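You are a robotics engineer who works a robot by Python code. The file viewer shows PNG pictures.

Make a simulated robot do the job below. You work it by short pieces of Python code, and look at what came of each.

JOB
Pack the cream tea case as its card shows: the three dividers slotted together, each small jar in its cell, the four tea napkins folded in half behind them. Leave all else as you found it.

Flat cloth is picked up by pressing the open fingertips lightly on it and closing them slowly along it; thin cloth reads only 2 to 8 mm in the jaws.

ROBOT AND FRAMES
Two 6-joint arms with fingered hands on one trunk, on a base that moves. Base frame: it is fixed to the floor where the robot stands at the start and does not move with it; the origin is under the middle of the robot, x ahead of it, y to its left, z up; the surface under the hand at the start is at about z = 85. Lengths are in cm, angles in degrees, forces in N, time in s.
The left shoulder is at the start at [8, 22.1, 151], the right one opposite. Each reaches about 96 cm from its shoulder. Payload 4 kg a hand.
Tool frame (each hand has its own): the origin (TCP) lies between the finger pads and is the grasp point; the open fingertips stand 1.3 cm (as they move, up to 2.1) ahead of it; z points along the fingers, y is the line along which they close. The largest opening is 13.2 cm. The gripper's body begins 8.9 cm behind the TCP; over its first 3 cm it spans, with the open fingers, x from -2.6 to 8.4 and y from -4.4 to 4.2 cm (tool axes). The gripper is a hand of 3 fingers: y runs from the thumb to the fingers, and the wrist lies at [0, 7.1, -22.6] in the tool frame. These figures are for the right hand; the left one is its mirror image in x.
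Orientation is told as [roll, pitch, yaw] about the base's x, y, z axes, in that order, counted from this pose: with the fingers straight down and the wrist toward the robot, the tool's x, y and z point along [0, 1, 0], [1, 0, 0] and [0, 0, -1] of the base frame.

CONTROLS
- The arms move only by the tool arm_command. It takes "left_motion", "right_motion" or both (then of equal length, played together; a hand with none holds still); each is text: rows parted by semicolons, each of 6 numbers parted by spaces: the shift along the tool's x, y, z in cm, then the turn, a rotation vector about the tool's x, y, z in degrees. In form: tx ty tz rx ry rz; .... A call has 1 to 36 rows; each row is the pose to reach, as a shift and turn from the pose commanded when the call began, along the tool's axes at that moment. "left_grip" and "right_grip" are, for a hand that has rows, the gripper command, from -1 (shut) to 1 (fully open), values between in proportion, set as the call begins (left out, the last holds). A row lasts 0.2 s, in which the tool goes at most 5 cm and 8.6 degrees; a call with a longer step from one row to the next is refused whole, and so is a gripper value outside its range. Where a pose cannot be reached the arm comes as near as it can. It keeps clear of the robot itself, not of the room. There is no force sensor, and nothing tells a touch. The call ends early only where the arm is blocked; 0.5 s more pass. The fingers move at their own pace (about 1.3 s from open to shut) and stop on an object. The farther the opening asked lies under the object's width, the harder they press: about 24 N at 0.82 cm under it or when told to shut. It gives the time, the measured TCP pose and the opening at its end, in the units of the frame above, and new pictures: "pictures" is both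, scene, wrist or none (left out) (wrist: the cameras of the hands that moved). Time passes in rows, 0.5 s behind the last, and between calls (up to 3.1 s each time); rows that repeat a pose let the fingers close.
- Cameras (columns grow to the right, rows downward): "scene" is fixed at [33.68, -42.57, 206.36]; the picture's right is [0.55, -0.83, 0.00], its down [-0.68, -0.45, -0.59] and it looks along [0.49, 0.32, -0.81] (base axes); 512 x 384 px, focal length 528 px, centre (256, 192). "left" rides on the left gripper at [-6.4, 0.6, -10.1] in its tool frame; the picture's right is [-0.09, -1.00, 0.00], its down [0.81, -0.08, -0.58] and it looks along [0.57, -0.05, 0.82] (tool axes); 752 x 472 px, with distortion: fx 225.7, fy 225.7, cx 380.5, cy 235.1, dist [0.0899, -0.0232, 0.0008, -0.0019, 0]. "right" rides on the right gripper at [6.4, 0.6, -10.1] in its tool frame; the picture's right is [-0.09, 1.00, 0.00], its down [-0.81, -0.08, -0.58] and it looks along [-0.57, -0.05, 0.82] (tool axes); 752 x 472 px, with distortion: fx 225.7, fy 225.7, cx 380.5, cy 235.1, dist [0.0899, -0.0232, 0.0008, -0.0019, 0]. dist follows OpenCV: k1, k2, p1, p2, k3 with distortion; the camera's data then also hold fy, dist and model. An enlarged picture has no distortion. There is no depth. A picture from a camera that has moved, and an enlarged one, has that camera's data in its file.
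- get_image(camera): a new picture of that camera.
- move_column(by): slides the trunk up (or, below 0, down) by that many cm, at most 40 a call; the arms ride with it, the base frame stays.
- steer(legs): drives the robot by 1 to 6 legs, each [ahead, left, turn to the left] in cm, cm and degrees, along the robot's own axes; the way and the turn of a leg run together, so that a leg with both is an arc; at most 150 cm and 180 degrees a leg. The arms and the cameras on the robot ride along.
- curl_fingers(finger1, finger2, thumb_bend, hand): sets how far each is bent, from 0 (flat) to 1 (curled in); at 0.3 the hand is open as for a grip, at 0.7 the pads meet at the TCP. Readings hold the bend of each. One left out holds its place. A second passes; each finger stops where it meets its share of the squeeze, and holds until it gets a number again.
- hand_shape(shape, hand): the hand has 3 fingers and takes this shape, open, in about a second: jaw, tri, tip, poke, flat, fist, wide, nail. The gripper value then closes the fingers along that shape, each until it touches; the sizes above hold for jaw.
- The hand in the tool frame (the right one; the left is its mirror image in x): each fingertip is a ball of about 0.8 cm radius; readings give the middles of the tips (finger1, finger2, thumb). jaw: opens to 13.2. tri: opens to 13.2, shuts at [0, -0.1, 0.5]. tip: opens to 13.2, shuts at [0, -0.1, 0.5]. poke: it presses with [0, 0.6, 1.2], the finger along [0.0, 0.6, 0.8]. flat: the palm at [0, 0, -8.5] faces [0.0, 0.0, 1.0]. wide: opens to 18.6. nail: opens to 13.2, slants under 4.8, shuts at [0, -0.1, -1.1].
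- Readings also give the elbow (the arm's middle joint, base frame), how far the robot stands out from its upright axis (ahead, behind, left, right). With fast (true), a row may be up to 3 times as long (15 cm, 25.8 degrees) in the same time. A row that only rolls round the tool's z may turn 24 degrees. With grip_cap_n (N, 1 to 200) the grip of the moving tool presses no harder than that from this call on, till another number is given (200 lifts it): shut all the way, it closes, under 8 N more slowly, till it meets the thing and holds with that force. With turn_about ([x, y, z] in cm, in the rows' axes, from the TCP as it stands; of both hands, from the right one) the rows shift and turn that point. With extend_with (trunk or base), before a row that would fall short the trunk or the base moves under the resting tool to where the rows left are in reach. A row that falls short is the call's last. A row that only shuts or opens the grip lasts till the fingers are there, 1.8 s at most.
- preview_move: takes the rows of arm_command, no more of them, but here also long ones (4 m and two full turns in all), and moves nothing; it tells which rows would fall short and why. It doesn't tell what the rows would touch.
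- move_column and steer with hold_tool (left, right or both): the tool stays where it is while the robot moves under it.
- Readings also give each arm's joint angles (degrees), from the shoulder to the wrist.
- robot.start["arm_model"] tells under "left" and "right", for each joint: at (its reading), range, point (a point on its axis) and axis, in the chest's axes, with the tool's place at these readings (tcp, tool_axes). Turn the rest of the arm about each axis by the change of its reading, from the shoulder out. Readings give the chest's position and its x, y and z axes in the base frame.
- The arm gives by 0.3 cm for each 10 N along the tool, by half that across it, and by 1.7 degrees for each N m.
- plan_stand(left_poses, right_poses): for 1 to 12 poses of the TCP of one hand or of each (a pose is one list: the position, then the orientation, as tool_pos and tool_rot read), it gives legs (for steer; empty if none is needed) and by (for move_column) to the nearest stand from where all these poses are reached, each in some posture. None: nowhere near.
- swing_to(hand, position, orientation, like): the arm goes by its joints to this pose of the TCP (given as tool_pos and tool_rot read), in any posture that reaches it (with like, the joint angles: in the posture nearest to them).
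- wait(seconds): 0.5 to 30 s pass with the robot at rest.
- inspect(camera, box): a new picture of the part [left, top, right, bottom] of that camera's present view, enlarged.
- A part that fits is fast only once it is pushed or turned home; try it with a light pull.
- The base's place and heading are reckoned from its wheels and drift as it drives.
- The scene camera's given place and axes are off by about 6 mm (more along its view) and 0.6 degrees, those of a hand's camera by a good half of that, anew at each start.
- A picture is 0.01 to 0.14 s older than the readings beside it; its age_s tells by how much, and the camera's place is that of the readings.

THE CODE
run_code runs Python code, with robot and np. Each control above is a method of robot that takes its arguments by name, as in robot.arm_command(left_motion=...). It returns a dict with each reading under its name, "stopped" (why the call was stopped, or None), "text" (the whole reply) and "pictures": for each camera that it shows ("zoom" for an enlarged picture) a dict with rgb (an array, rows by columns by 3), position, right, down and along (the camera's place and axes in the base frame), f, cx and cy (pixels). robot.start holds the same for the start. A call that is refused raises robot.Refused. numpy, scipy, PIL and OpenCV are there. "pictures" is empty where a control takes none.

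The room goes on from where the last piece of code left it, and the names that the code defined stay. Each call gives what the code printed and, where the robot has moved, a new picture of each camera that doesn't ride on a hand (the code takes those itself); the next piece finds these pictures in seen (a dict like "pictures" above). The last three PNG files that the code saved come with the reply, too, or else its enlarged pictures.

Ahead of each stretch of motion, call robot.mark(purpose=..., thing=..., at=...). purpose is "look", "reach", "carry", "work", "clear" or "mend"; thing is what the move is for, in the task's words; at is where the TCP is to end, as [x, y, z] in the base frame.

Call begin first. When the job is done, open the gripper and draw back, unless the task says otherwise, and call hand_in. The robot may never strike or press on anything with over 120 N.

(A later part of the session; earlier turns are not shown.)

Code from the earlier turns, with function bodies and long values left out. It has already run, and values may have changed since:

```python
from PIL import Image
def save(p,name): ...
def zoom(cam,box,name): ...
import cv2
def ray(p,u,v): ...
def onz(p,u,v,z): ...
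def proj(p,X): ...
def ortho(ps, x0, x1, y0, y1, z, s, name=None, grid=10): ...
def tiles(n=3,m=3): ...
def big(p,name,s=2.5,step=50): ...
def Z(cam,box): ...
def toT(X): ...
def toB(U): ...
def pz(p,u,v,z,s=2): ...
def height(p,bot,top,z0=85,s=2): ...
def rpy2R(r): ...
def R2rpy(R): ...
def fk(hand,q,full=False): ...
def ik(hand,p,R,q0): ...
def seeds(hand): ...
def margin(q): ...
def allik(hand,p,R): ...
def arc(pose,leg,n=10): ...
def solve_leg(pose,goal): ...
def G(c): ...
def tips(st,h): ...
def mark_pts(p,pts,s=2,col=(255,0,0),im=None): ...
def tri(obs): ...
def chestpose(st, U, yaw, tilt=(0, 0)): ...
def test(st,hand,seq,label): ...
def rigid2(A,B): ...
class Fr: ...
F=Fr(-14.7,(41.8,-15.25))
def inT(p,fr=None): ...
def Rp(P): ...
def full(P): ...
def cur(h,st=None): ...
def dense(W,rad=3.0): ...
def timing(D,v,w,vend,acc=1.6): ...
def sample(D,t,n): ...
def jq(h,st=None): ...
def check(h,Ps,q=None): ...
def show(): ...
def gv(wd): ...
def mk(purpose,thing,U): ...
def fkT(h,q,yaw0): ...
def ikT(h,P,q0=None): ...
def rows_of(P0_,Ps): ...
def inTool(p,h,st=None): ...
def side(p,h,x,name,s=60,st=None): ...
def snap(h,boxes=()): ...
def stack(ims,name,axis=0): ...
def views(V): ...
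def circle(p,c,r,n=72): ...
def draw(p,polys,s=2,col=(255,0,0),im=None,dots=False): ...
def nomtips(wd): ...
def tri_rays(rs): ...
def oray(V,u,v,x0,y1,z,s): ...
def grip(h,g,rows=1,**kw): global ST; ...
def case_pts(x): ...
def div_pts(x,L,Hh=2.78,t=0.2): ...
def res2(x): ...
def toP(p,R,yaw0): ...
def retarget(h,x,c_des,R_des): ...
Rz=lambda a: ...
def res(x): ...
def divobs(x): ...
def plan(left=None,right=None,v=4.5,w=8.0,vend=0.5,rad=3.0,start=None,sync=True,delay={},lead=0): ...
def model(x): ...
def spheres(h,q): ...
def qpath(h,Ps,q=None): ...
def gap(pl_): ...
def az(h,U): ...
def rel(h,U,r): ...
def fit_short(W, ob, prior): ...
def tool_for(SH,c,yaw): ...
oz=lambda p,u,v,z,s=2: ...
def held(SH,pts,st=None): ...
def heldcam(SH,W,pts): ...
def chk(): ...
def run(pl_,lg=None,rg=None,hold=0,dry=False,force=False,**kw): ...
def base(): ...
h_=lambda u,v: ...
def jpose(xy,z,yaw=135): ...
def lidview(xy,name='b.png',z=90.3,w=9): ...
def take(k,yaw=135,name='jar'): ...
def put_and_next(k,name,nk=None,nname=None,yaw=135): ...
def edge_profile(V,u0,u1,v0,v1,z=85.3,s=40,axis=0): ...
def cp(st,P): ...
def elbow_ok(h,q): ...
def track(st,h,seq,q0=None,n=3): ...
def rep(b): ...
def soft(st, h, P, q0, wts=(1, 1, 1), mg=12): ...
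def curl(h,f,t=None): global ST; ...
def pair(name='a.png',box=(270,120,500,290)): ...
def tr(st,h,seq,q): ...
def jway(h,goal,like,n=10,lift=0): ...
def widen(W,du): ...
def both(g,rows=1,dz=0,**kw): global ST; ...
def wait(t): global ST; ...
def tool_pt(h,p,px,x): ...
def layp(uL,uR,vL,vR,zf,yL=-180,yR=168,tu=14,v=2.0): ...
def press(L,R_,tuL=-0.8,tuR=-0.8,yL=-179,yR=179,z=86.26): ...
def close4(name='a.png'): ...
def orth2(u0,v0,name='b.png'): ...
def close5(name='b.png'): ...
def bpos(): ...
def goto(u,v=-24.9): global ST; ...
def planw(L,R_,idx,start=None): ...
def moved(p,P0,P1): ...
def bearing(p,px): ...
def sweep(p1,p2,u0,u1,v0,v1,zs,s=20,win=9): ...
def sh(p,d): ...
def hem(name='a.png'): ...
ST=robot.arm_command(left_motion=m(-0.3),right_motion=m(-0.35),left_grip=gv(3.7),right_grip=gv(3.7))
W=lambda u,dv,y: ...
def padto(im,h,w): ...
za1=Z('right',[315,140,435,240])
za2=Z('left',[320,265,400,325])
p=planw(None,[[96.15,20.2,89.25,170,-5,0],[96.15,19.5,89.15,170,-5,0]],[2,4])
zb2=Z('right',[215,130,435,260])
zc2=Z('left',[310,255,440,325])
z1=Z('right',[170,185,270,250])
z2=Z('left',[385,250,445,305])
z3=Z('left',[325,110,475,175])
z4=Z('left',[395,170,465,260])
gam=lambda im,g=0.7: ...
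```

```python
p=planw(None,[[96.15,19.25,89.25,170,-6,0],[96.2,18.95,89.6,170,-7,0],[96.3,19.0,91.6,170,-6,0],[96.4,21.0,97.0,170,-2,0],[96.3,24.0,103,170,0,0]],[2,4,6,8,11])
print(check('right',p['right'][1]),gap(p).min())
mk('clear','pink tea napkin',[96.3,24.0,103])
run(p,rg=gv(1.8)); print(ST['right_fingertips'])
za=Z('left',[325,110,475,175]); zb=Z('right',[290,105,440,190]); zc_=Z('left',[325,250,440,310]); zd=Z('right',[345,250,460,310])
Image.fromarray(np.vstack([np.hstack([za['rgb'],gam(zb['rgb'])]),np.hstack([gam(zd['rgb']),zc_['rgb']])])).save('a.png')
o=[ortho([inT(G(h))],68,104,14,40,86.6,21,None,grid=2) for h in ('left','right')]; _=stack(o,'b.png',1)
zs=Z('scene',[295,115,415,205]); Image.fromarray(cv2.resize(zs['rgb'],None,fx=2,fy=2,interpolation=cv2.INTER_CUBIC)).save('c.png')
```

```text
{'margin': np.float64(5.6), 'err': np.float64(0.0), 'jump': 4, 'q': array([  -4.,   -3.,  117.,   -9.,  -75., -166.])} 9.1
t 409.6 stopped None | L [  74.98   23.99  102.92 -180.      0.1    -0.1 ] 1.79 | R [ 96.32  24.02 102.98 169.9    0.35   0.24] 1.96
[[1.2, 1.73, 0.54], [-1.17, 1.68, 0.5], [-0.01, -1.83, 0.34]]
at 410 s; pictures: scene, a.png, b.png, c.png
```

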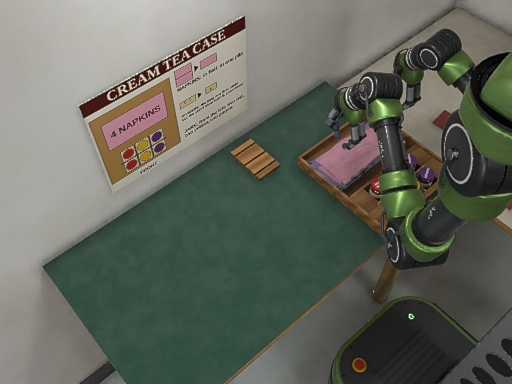

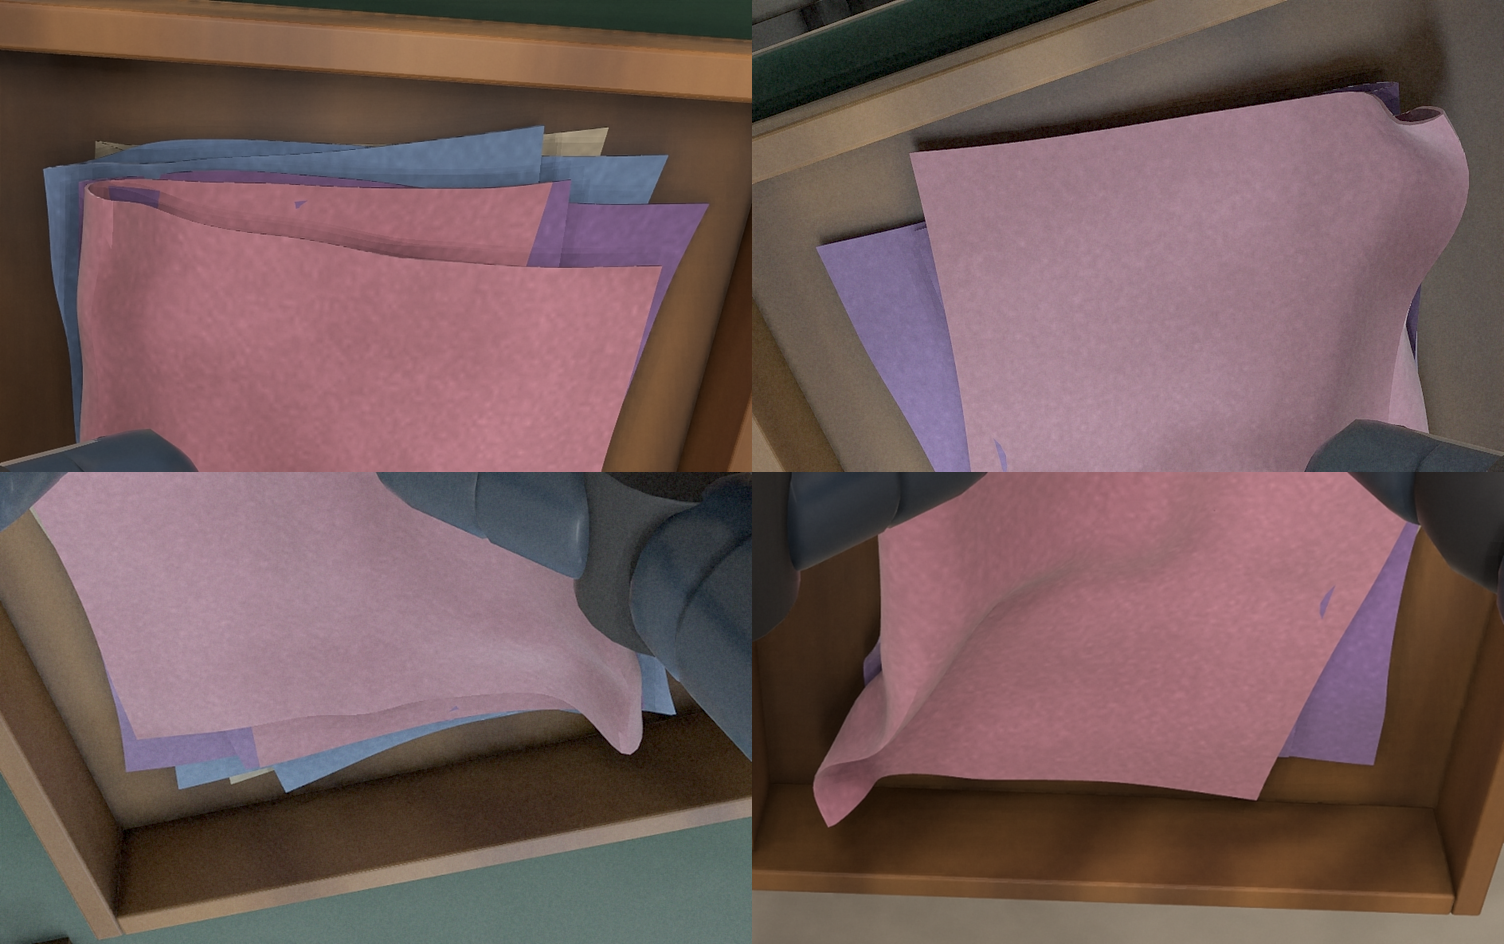

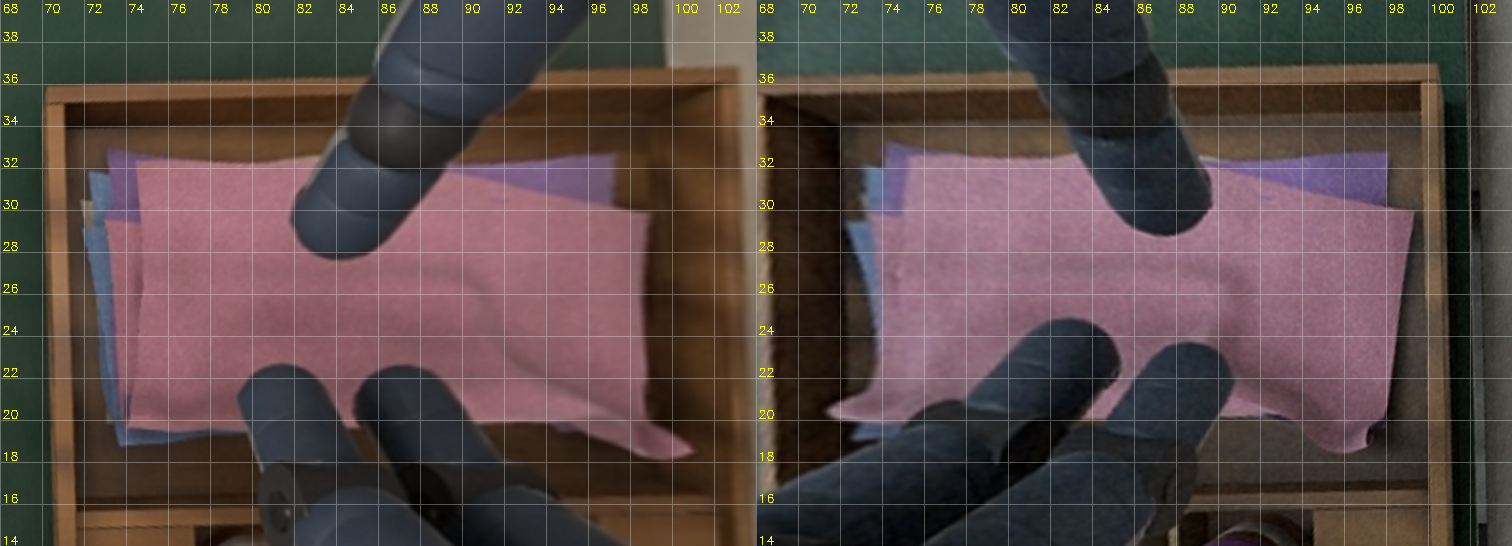

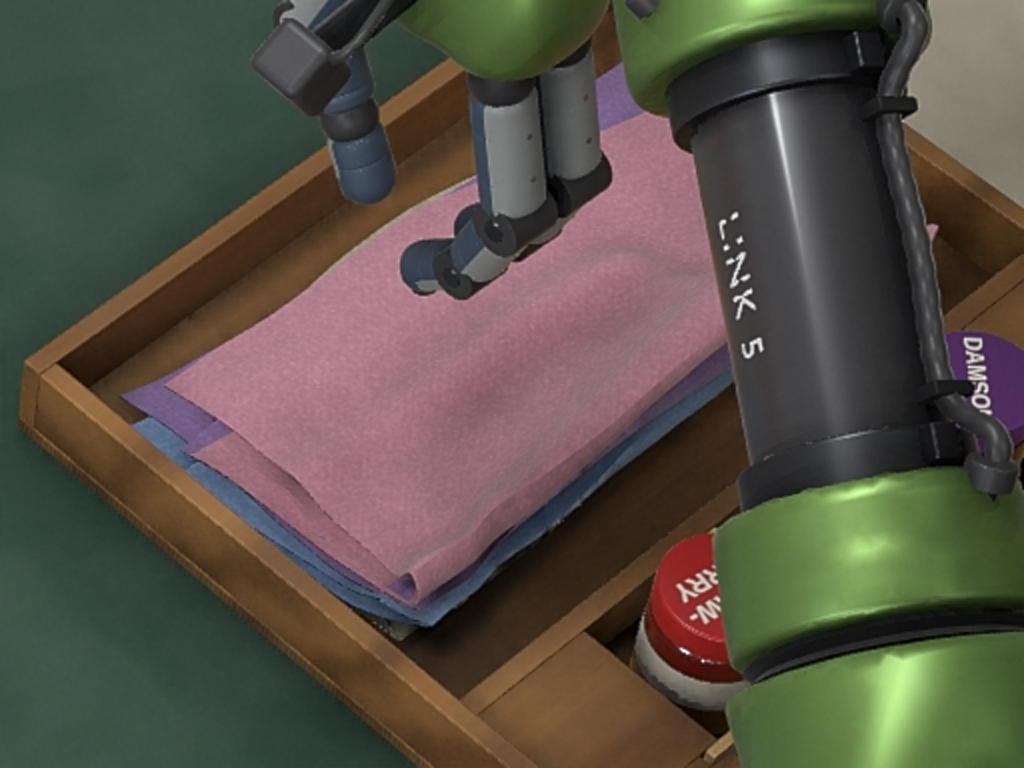

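```python
a,b,c,d=[inT(z) for z in (za,zb,zc_,zd)]
T_=lambda p,q:tri([(a,*p),(d,q[0],q[1]-472)])
res={}
for nm,p_,q_ in [('pink top',(662,266),(138,739)),('pink bot',(553,183),(260,766)),('purple bot',(709,204),(125,772)),('purple top',(571,181),(243,771)),('blue bot',(668,155),(178,789)),('blue top',(544,126),(286,793)),('cream',(609,127),(230,783)),('pink L nose',(95,190),(628,754))]:
    res[nm]=T_(p_,q_); print(nm,res[nm])
for k in ('pink','purple','blue'): print(k,round(float(np.linalg.norm(res[k+' top'][0]-res[k+' bot'][0])),2))
U_=lambda p,q:tri([(b,p[0]-752,p[1]),(c,q[0]-752,q[1]-472)])
for nm,p_,q_ in [('pink R top',(910,153),(1257,799)),('purple R bot',(817,247),(1374,765)),('purple R top',(913,231),(1285,757)),('R nose',(1443,110),(829,826)),('R nose b',(1465,180),(815,785))]: print(nm,U_(p_,q_))
```

```text
pink top (array([74.62, 32.71, 86.03]), [0.07, 0.07])
pink bot (array([73.07, 29.78, 86.32]), [0.08, 0.08])
purple bot (array([73.27, 33.48, 85.83]), [0.11, 0.11])
purple top (array([73.  , 30.22, 86.31]), [0.13, 0.13])
blue bot (array([72.36, 32.25, 85.95]), [0.11, 0.11])
blue top (array([71.98, 29.33, 86.43]), [0.09, 0.09])
cream (array([71.97, 30.89, 85.72]), [0.1, 0.1])
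pink L nose (array([73.62, 20.36, 88.59]), [0.19, 0.19])
pink 3.32
purple 3.31
blue 2.98
pink R top (array([99.26, 29.99, 86.34]), [0.02, 0.02])
purple R bot (array([97.94, 32.95, 86.08]), [0.03, 0.03])
purple R top (array([97.71, 30.57, 86.22]), [0.03, 0.03])
R nose (array([97.66, 19.11, 89.34]), [0.0, 0.0])
R nose b (array([96.29, 18.83, 89.27]), [0.04, 0.04])
at 410 s; pictures: none, as the robot has not moved
```

```python
p=planw(None,[[96.5,22.0,95.0,170,-2,0],[96.6,21.4,90.8,170,-1,0],[96.6,21.3,88.9,170,0,0],[96.6,21.3,88.2,170,0,0]],[3,5,7,9])
print(check('right',p['right'][1]),gap(p).min())
mk('work','pink tea napkin',[96.6,21.3,88.2])
run(p); print(ST['right_fingertips'])
zb2=Z('right',[215,130,435,260]); zc2=Z('left',[310,255,440,325]); za2=Z('left',[325,110,475,175]); stack([np.hstack([gam(zb2['rgb']),zc2['rgb']]),np.hstack([za2['rgb'],za['rgb']])],'a.png',0)
```

```text
{'margin': np.float64(6.2), 'err': np.float64(0.0), 'jump': 4, 'q': array([  -4.,   -9.,   98.,  -12.,  -50., -161.])} 9.5
t 411.9 stopped None | L [  74.98   23.98  102.92 -180.      0.1    -0.1 ] 1.79 | R [ 96.64  21.24  88.19 170.2   -0.41  -0.03] 1.96
[[1.2, 1.73, 0.54], [-1.17, 1.68, 0.5], [-0.01, -1.83, 0.34]]
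at 412 s; pictures: scene, a.png
```

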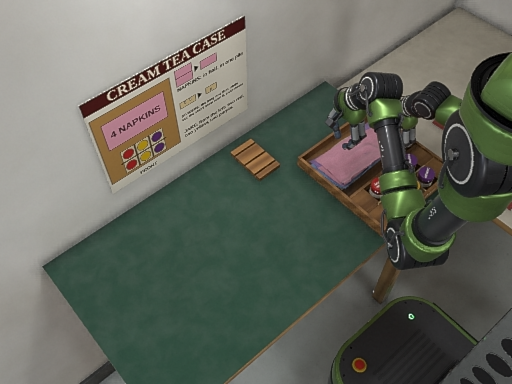

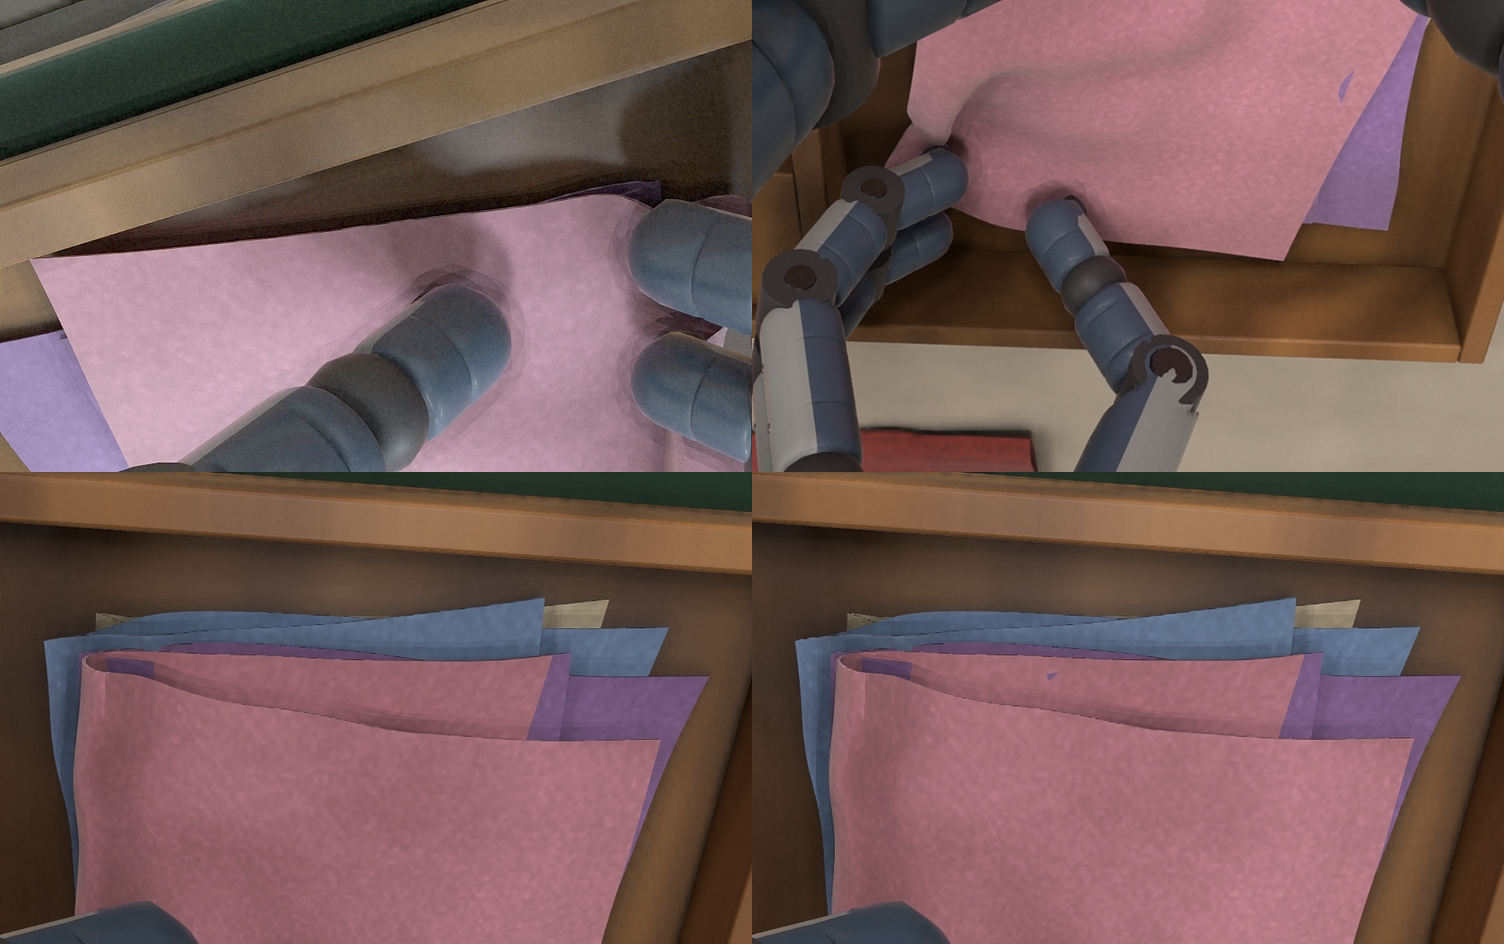

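```python
p=planw(None,[[96.6,21.3,89.0,170,0,0],[96.6,21.3,91.5,170,0,0],[96.5,22.2,97.0,170,0,0],[96.3,24.0,103,170,0,0]],[2,4,6,9])
mk('clear','pink tea napkin',[96.3,24.0,103])
run(p)
za=Z('left',[325,110,475,175]); zb=Z('right',[290,105,440,190]); zc_=Z('left',[325,250,440,310]); zd=Z('right',[345,250,460,310])
Image.fromarray(np.vstack([np.hstack([za['rgb'],gam(zb['rgb'])]),np.hstack([gam(zd['rgb']),zc_['rgb']])])).save('a.png')
o=[ortho([inT(G(h))],68,104,-2,40,87.0,20,None,grid=2) for h in ('left','right')]; _=stack(o,'b.png',1)
```

```text
t 414.3 stopped None | L [  74.98   23.99  102.92 -180.      0.1    -0.1 ] 1.79 | R [ 96.27  23.9  103.05 170.2    0.31   0.05] 1.93
at 414 s; pictures: scene, a.png, b.png
```

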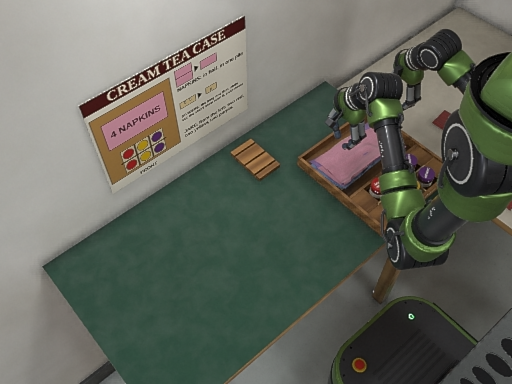

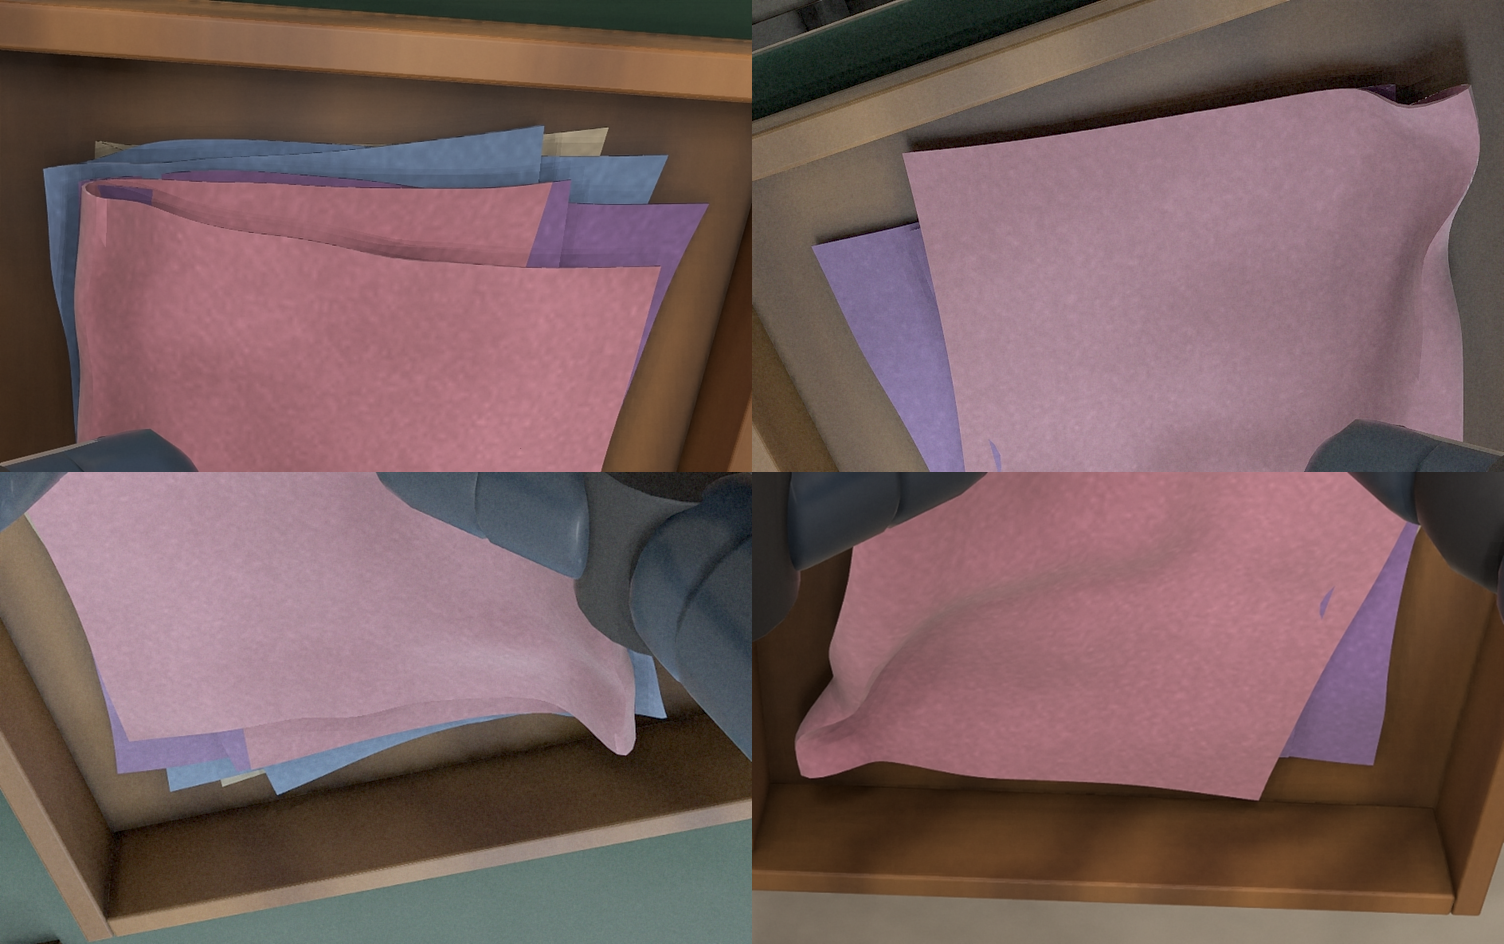

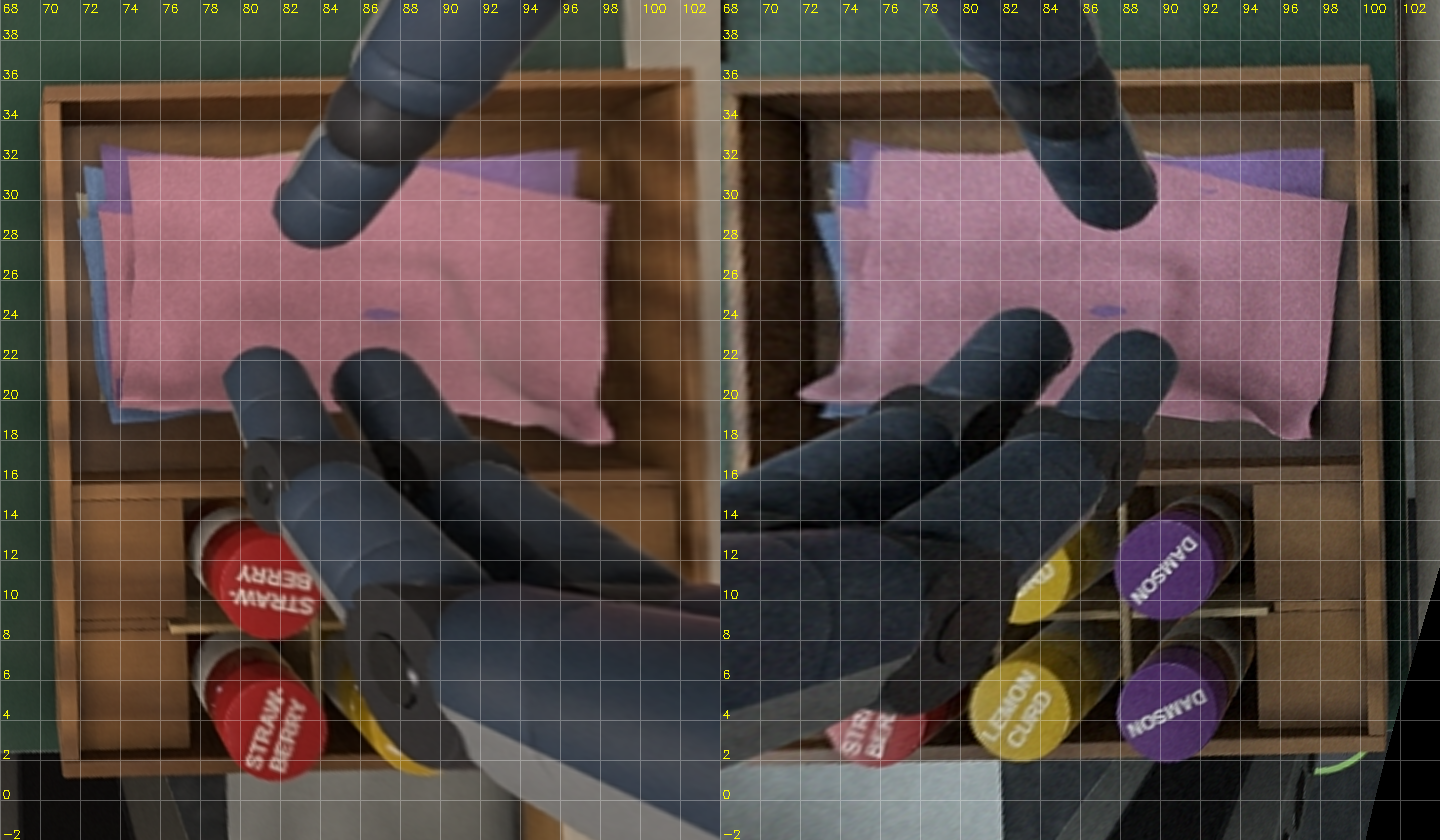

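```python
b,c=inT(zb),inT(zc_); print('R nose',tri([(b,1470-752,86),(c,812-752,778-472)]))
p=planw([[75.1,23.0,95.0,-180,0,0],[75.2,22.7,90.6,-180,0,0],[75.2,22.6,88.9,-180,0,0],[75.2,22.6,88.25,-180,0,0],[75.2,22.6,89.0,-180,0,0],[75.2,22.6,91.5,-180,0,0],[75.1,23.2,97.0,-180,0,0],[75.0,24.0,103,-180,0,0]],None,[3,5,7,9,12,14,16,19])
print(check('left',p['left'][1]),gap(p).min())
mk('work','pink tea napkin',[75.2,22.6,88.25])
run({'left':(p['left'][0],p['left'][1][:9])})
zz=Z('left',[325,110,560,260]); zs=Z('scene',[295,135,375,195])
mk('clear','pink tea napkin',[75.0,24.0,103])
run(planw([[75.2,22.6,89.0,-180,0,0],[75.2,22.6,91.5,-180,0,0],[75.1,23.2,97.0,-180,0,0],[75.0,24.0,103,-180,0,0]],None,[2,4,6,9]))
za=Z('left',[325,110,475,175]); zb=Z('right',[290,105,440,190]); zc_=Z('left',[325,250,440,310]); zd=Z('right',[345,250,460,310])
Image.fromarray(np.vstack([np.hstack([za['rgb'],zz['rgb']]),np.hstack([gam(zd['rgb']),zc_['rgb']])])).save('a.png')
zs2=Z('scene',[295,135,375,195]); stack([zs,zs2],'b.png',1)
```

```text
R nose (array([97.68, 18.33, 87.9 ]), [0.13, 0.13])
{'margin': np.float64(21.9), 'err': np.float64(0.0), 'jump': 4, 'q': array([ -32.,    6.,  106.,  -20.,  -78., -150.])} 9.1
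t 416.4 stopped None | L [  75.21   22.5    88.27 -180.     -0.1    -0.  ] 1.73 | R [ 96.26  23.88 103.03 170.2    0.31   0.05] 1.93
t 418.8 stopped None | L [  74.97   24.07  103.05 -180.      0.      0.  ] 1.73 | R [ 96.26  23.89 103.03 170.2    0.31   0.05] 1.93
at 419 s; pictures: scene, a.png, b.png
```

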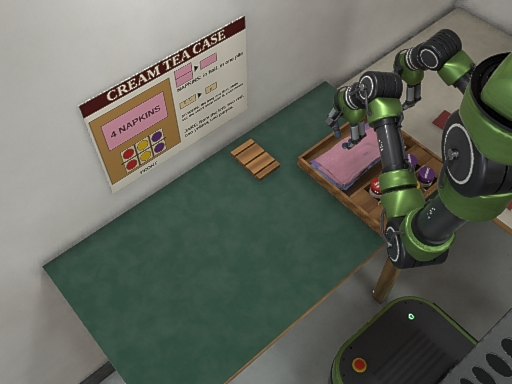

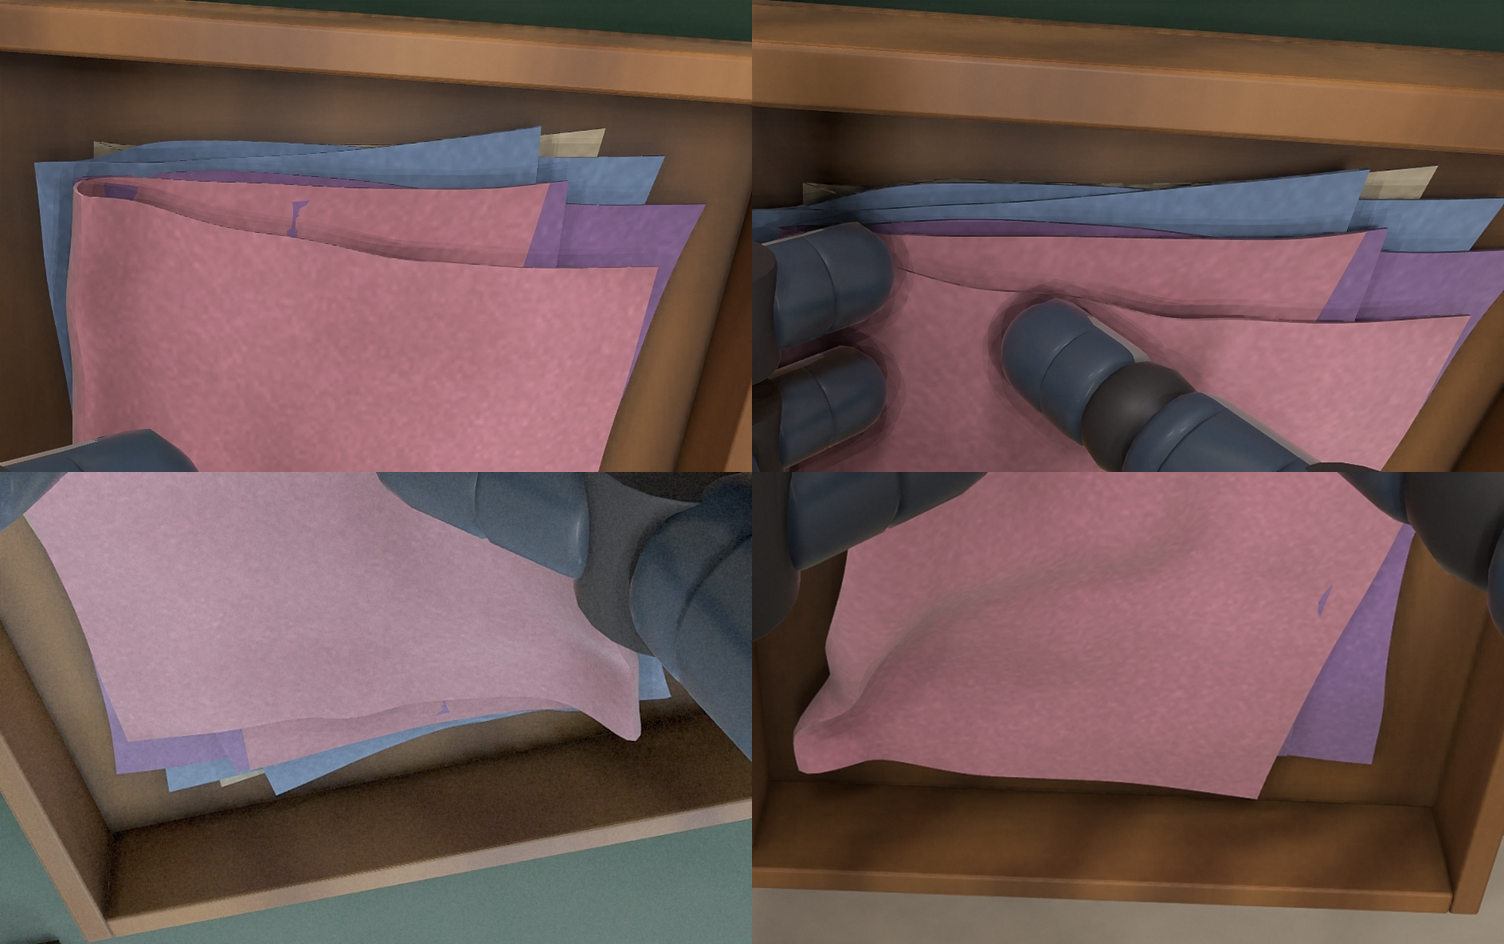

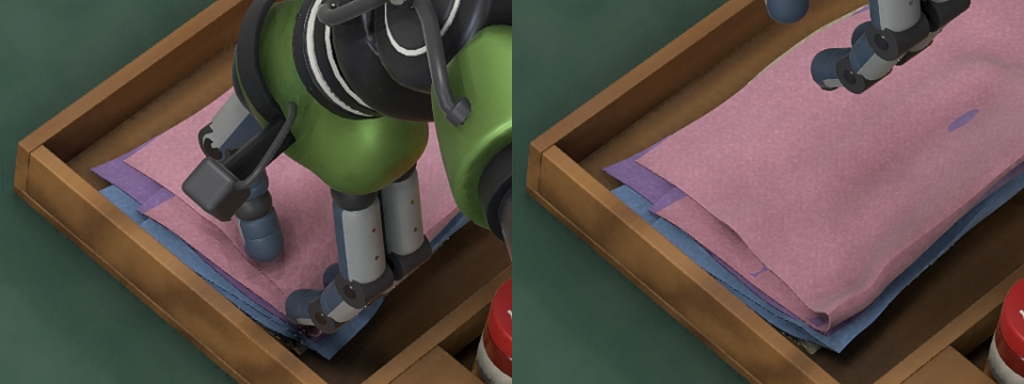

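```python
a,d=inT(za),inT(zd); print('L nose',tri([(a,82,187),(d,636,740-472)]))
L=[[72,20,109,-180,2,0],[64,10,114,-178,10,0]]; R_=[[98,20,109,170,2,0],[103,10,114,168,10,0]]
p=plan(left=L,right=R_,v=3.5,vend=0.5,rad=4)
print(len(p['left'][1]),check('left',p['left'][1]),check('right',p['right'][1]),gap(p).min())
print(robot.preview_move(**{h+'_motion':rows_of(s,Ps[:36]) for h,(s,Ps) in p.items()})['text'][:400])
print(ST['left_elbow'],ST['right_elbow'],np.round(F.T(ST['left_elbow']),1),np.round(F.T(ST['right_elbow']),1))
```

```text
L nose (array([73.66, 19.95, 88.17]), [0.07, 0.07])
9 {'margin': np.float64(0.0), 'err': np.float64(0.89), 'jump': 7, 'q': array([ -33.,  -18.,  147.,  -26.,  -85., -153.])} {'margin': np.float64(0.0), 'err': np.float64(3.62), 'jump': 6, 'q': array([   6.,  -23.,  147.,   -6.,  -76., -172.])} 9.8
left hand would fall short: row 8, 9 (row 8: joint 3 at its end (1 is at the shoulder); short by 0.6 cm and 0.0 degrees; the last pose is in reach with the trunk moved by 5.0 cm; with extend_with the robot looks for a place from which the rows are in reach)
right hand would fall short: row 6, 7, 8, 9 (row 6: joint 6 at its end (1 is at the shoulder); short by 2.0 cm and 1.0 degrees; no clear postu
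[94.5, -40.7, 115.6] [132.1, -55.6, 114.9] [ 57.4 -11.2 115.6] [ 97.6 -16.1 114.9]
at 419 s; pictures: scene
```

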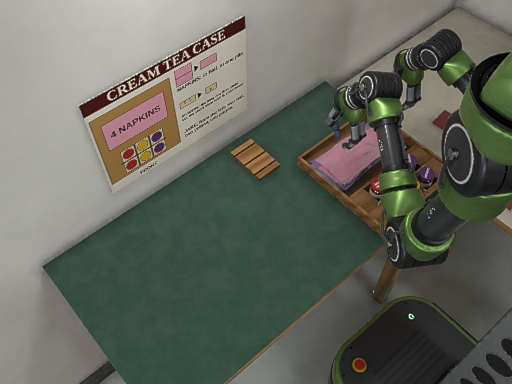

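```python
L=[[73.5,22,108.5,-180,8,0],[69,17,113,-180,22,0]]; R_=[[97,22,108.5,166,8,0],[98.5,17,113,160,22,0]]
p=plan(left=L,right=R_,v=3.0,vend=0.5,rad=4)
cL,cR=check('left',p['left'][1]),check('right',p['right'][1]); print(len(p['left'][1]),cL,cR,gap(p).min())
if min(cL['margin'],cR['margin'])>3:
    mk('clear','cream tea case',[69,17,113])
    run(p,lg=1,rg=1)
    gl,gr=G('left'),G('right')
    Image.fromarray(np.hstack([gl['rgb'],gam(gr['rgb'])])).save('a.png')
    o=[ortho([inT(g)],66,106,-2,40,87.5,18,None,grid=0) for g in (gl,gr)]; _=stack(o,'b.png',1)
    zs=Z('scene',[290,95,460,240]); Image.fromarray(cv2.resize(zs['rgb'],None,fx=2,fy=2,interpolation=cv2.INTER_CUBIC)).save('c.png')
```

```text
7 {'margin': np.float64(9.4), 'err': np.float64(0.0), 'jump': 6, 'q': array([ -38.,  -14.,  138.,  -35.,  -71., -147.])} {'margin': np.float64(2.5), 'err': np.float64(0.0), 'jump': 6, 'q': array([  -4.,  -23.,  144.,  -19.,  -63., -153.])} 9.4
at 419 s; pictures: none, as the robot has not moved
```

```python
L=[[73.5,22.5,108.5,-180,8,0],[69,18.5,112.5,-180,19,0]]; R_=[[97,22.5,108.5,166,8,0],[98.5,18.5,112.5,160,19,0]]
p=plan(left=L,right=R_,v=3.0,vend=0.5,rad=4)
cL,cR=check('left',p['left'][1]),check('right',p['right'][1]); print(len(p['left'][1]),cL,cR,gap(p).min())
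if min(cL['margin'],cR['margin'])>3:
    mk('clear','cream tea case',[69,18.5,112.5])
    run(p,lg=1,rg=1)
    gl,gr=G('left'),G('right')
    Image.fromarray(np.hstack([gl['rgb'],gam(gr['rgb'])])).save('a.png')
    o=[ortho([inT(g)],66,106,-2,40,87.5,18,None,grid=0) for g in (gl,gr)]; _=stack(o,'b.png',1)
    zs=Z('scene',[290,95,460,240]); Image.fromarray(cv2.resize(zs['rgb'],None,fx=2,fy=2,interpolation=cv2.INTER_CUBIC)).save('c.png')
```

```text
7 {'margin': np.float64(11.9), 'err': np.float64(0.0), 'jump': 6, 'q': array([ -35.,  -11.,  135.,  -31.,  -73., -150.])} {'margin': np.float64(5.3), 'err': np.float64(0.0), 'jump': 5, 'q': array([  -4.,  -19.,  142.,  -18.,  -68., -155.])} 9.4
t 420.7 stopped None | L [  69.06   18.42  112.51 -180.     19.      0.  ] 13.2 | R [ 98.46  18.52 112.5  160.13  18.85  -0.02] 13.11
at 421 s; pictures: scene, a.png, b.png, c.png
```

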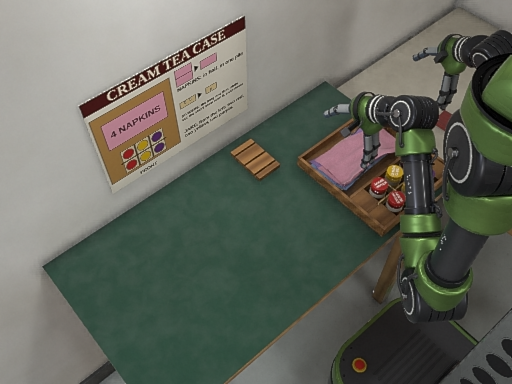

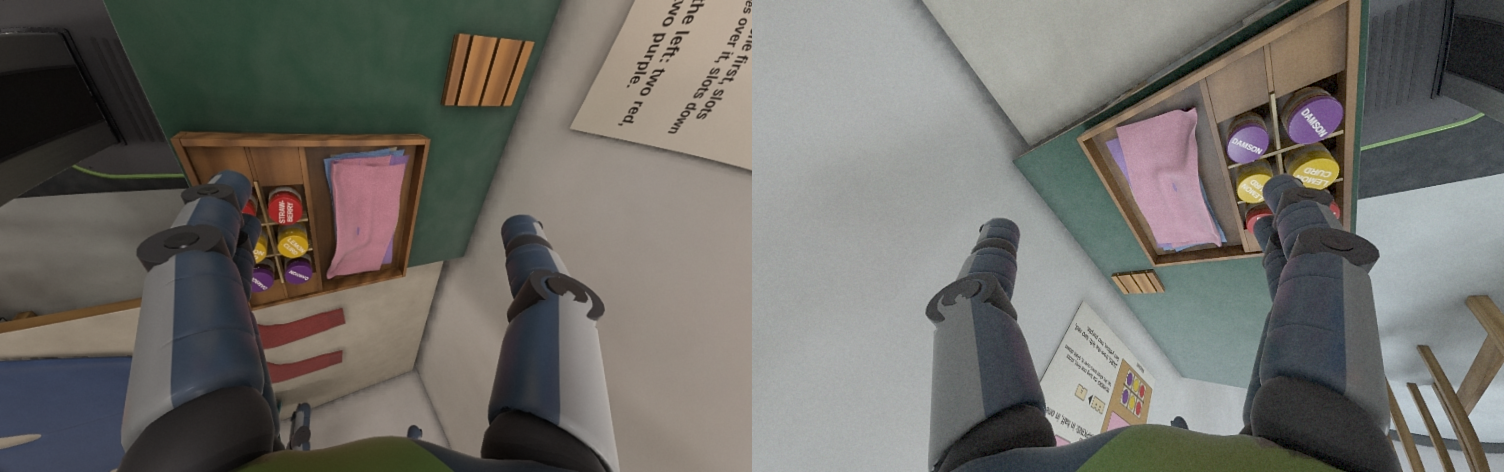

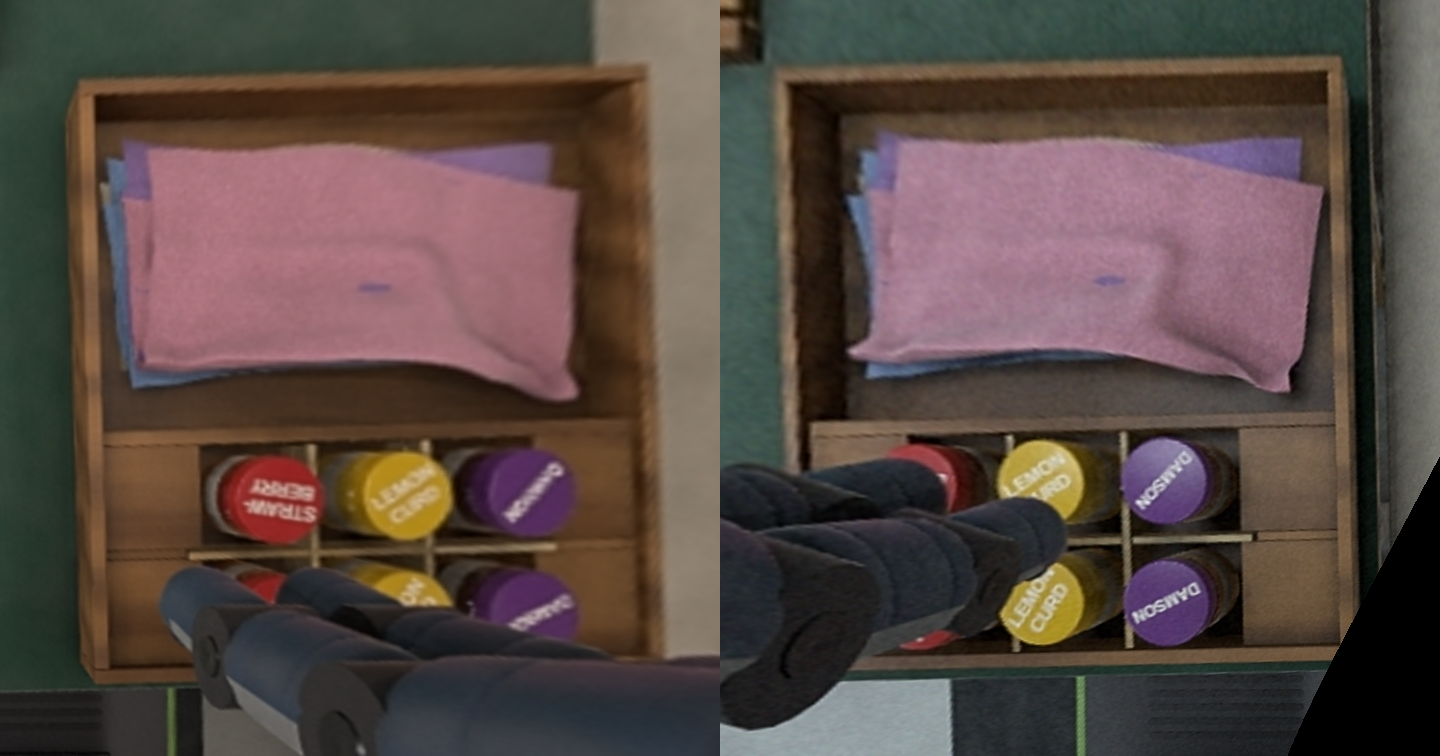

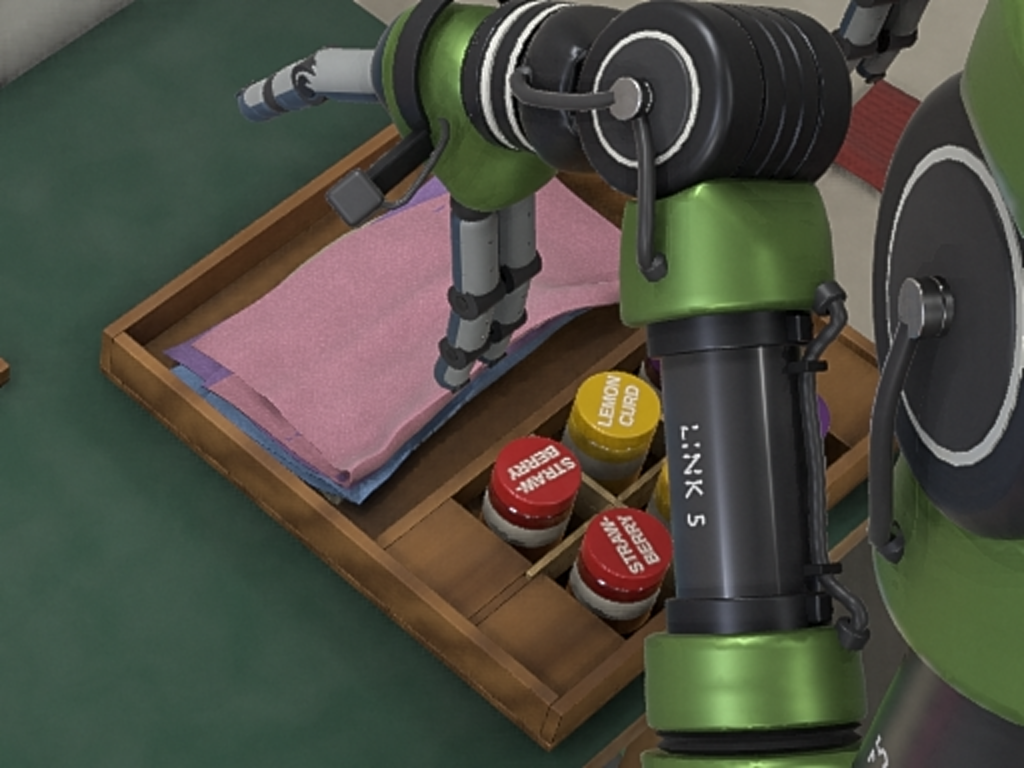

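Request:
hand_in()

```text
Handed in.
```

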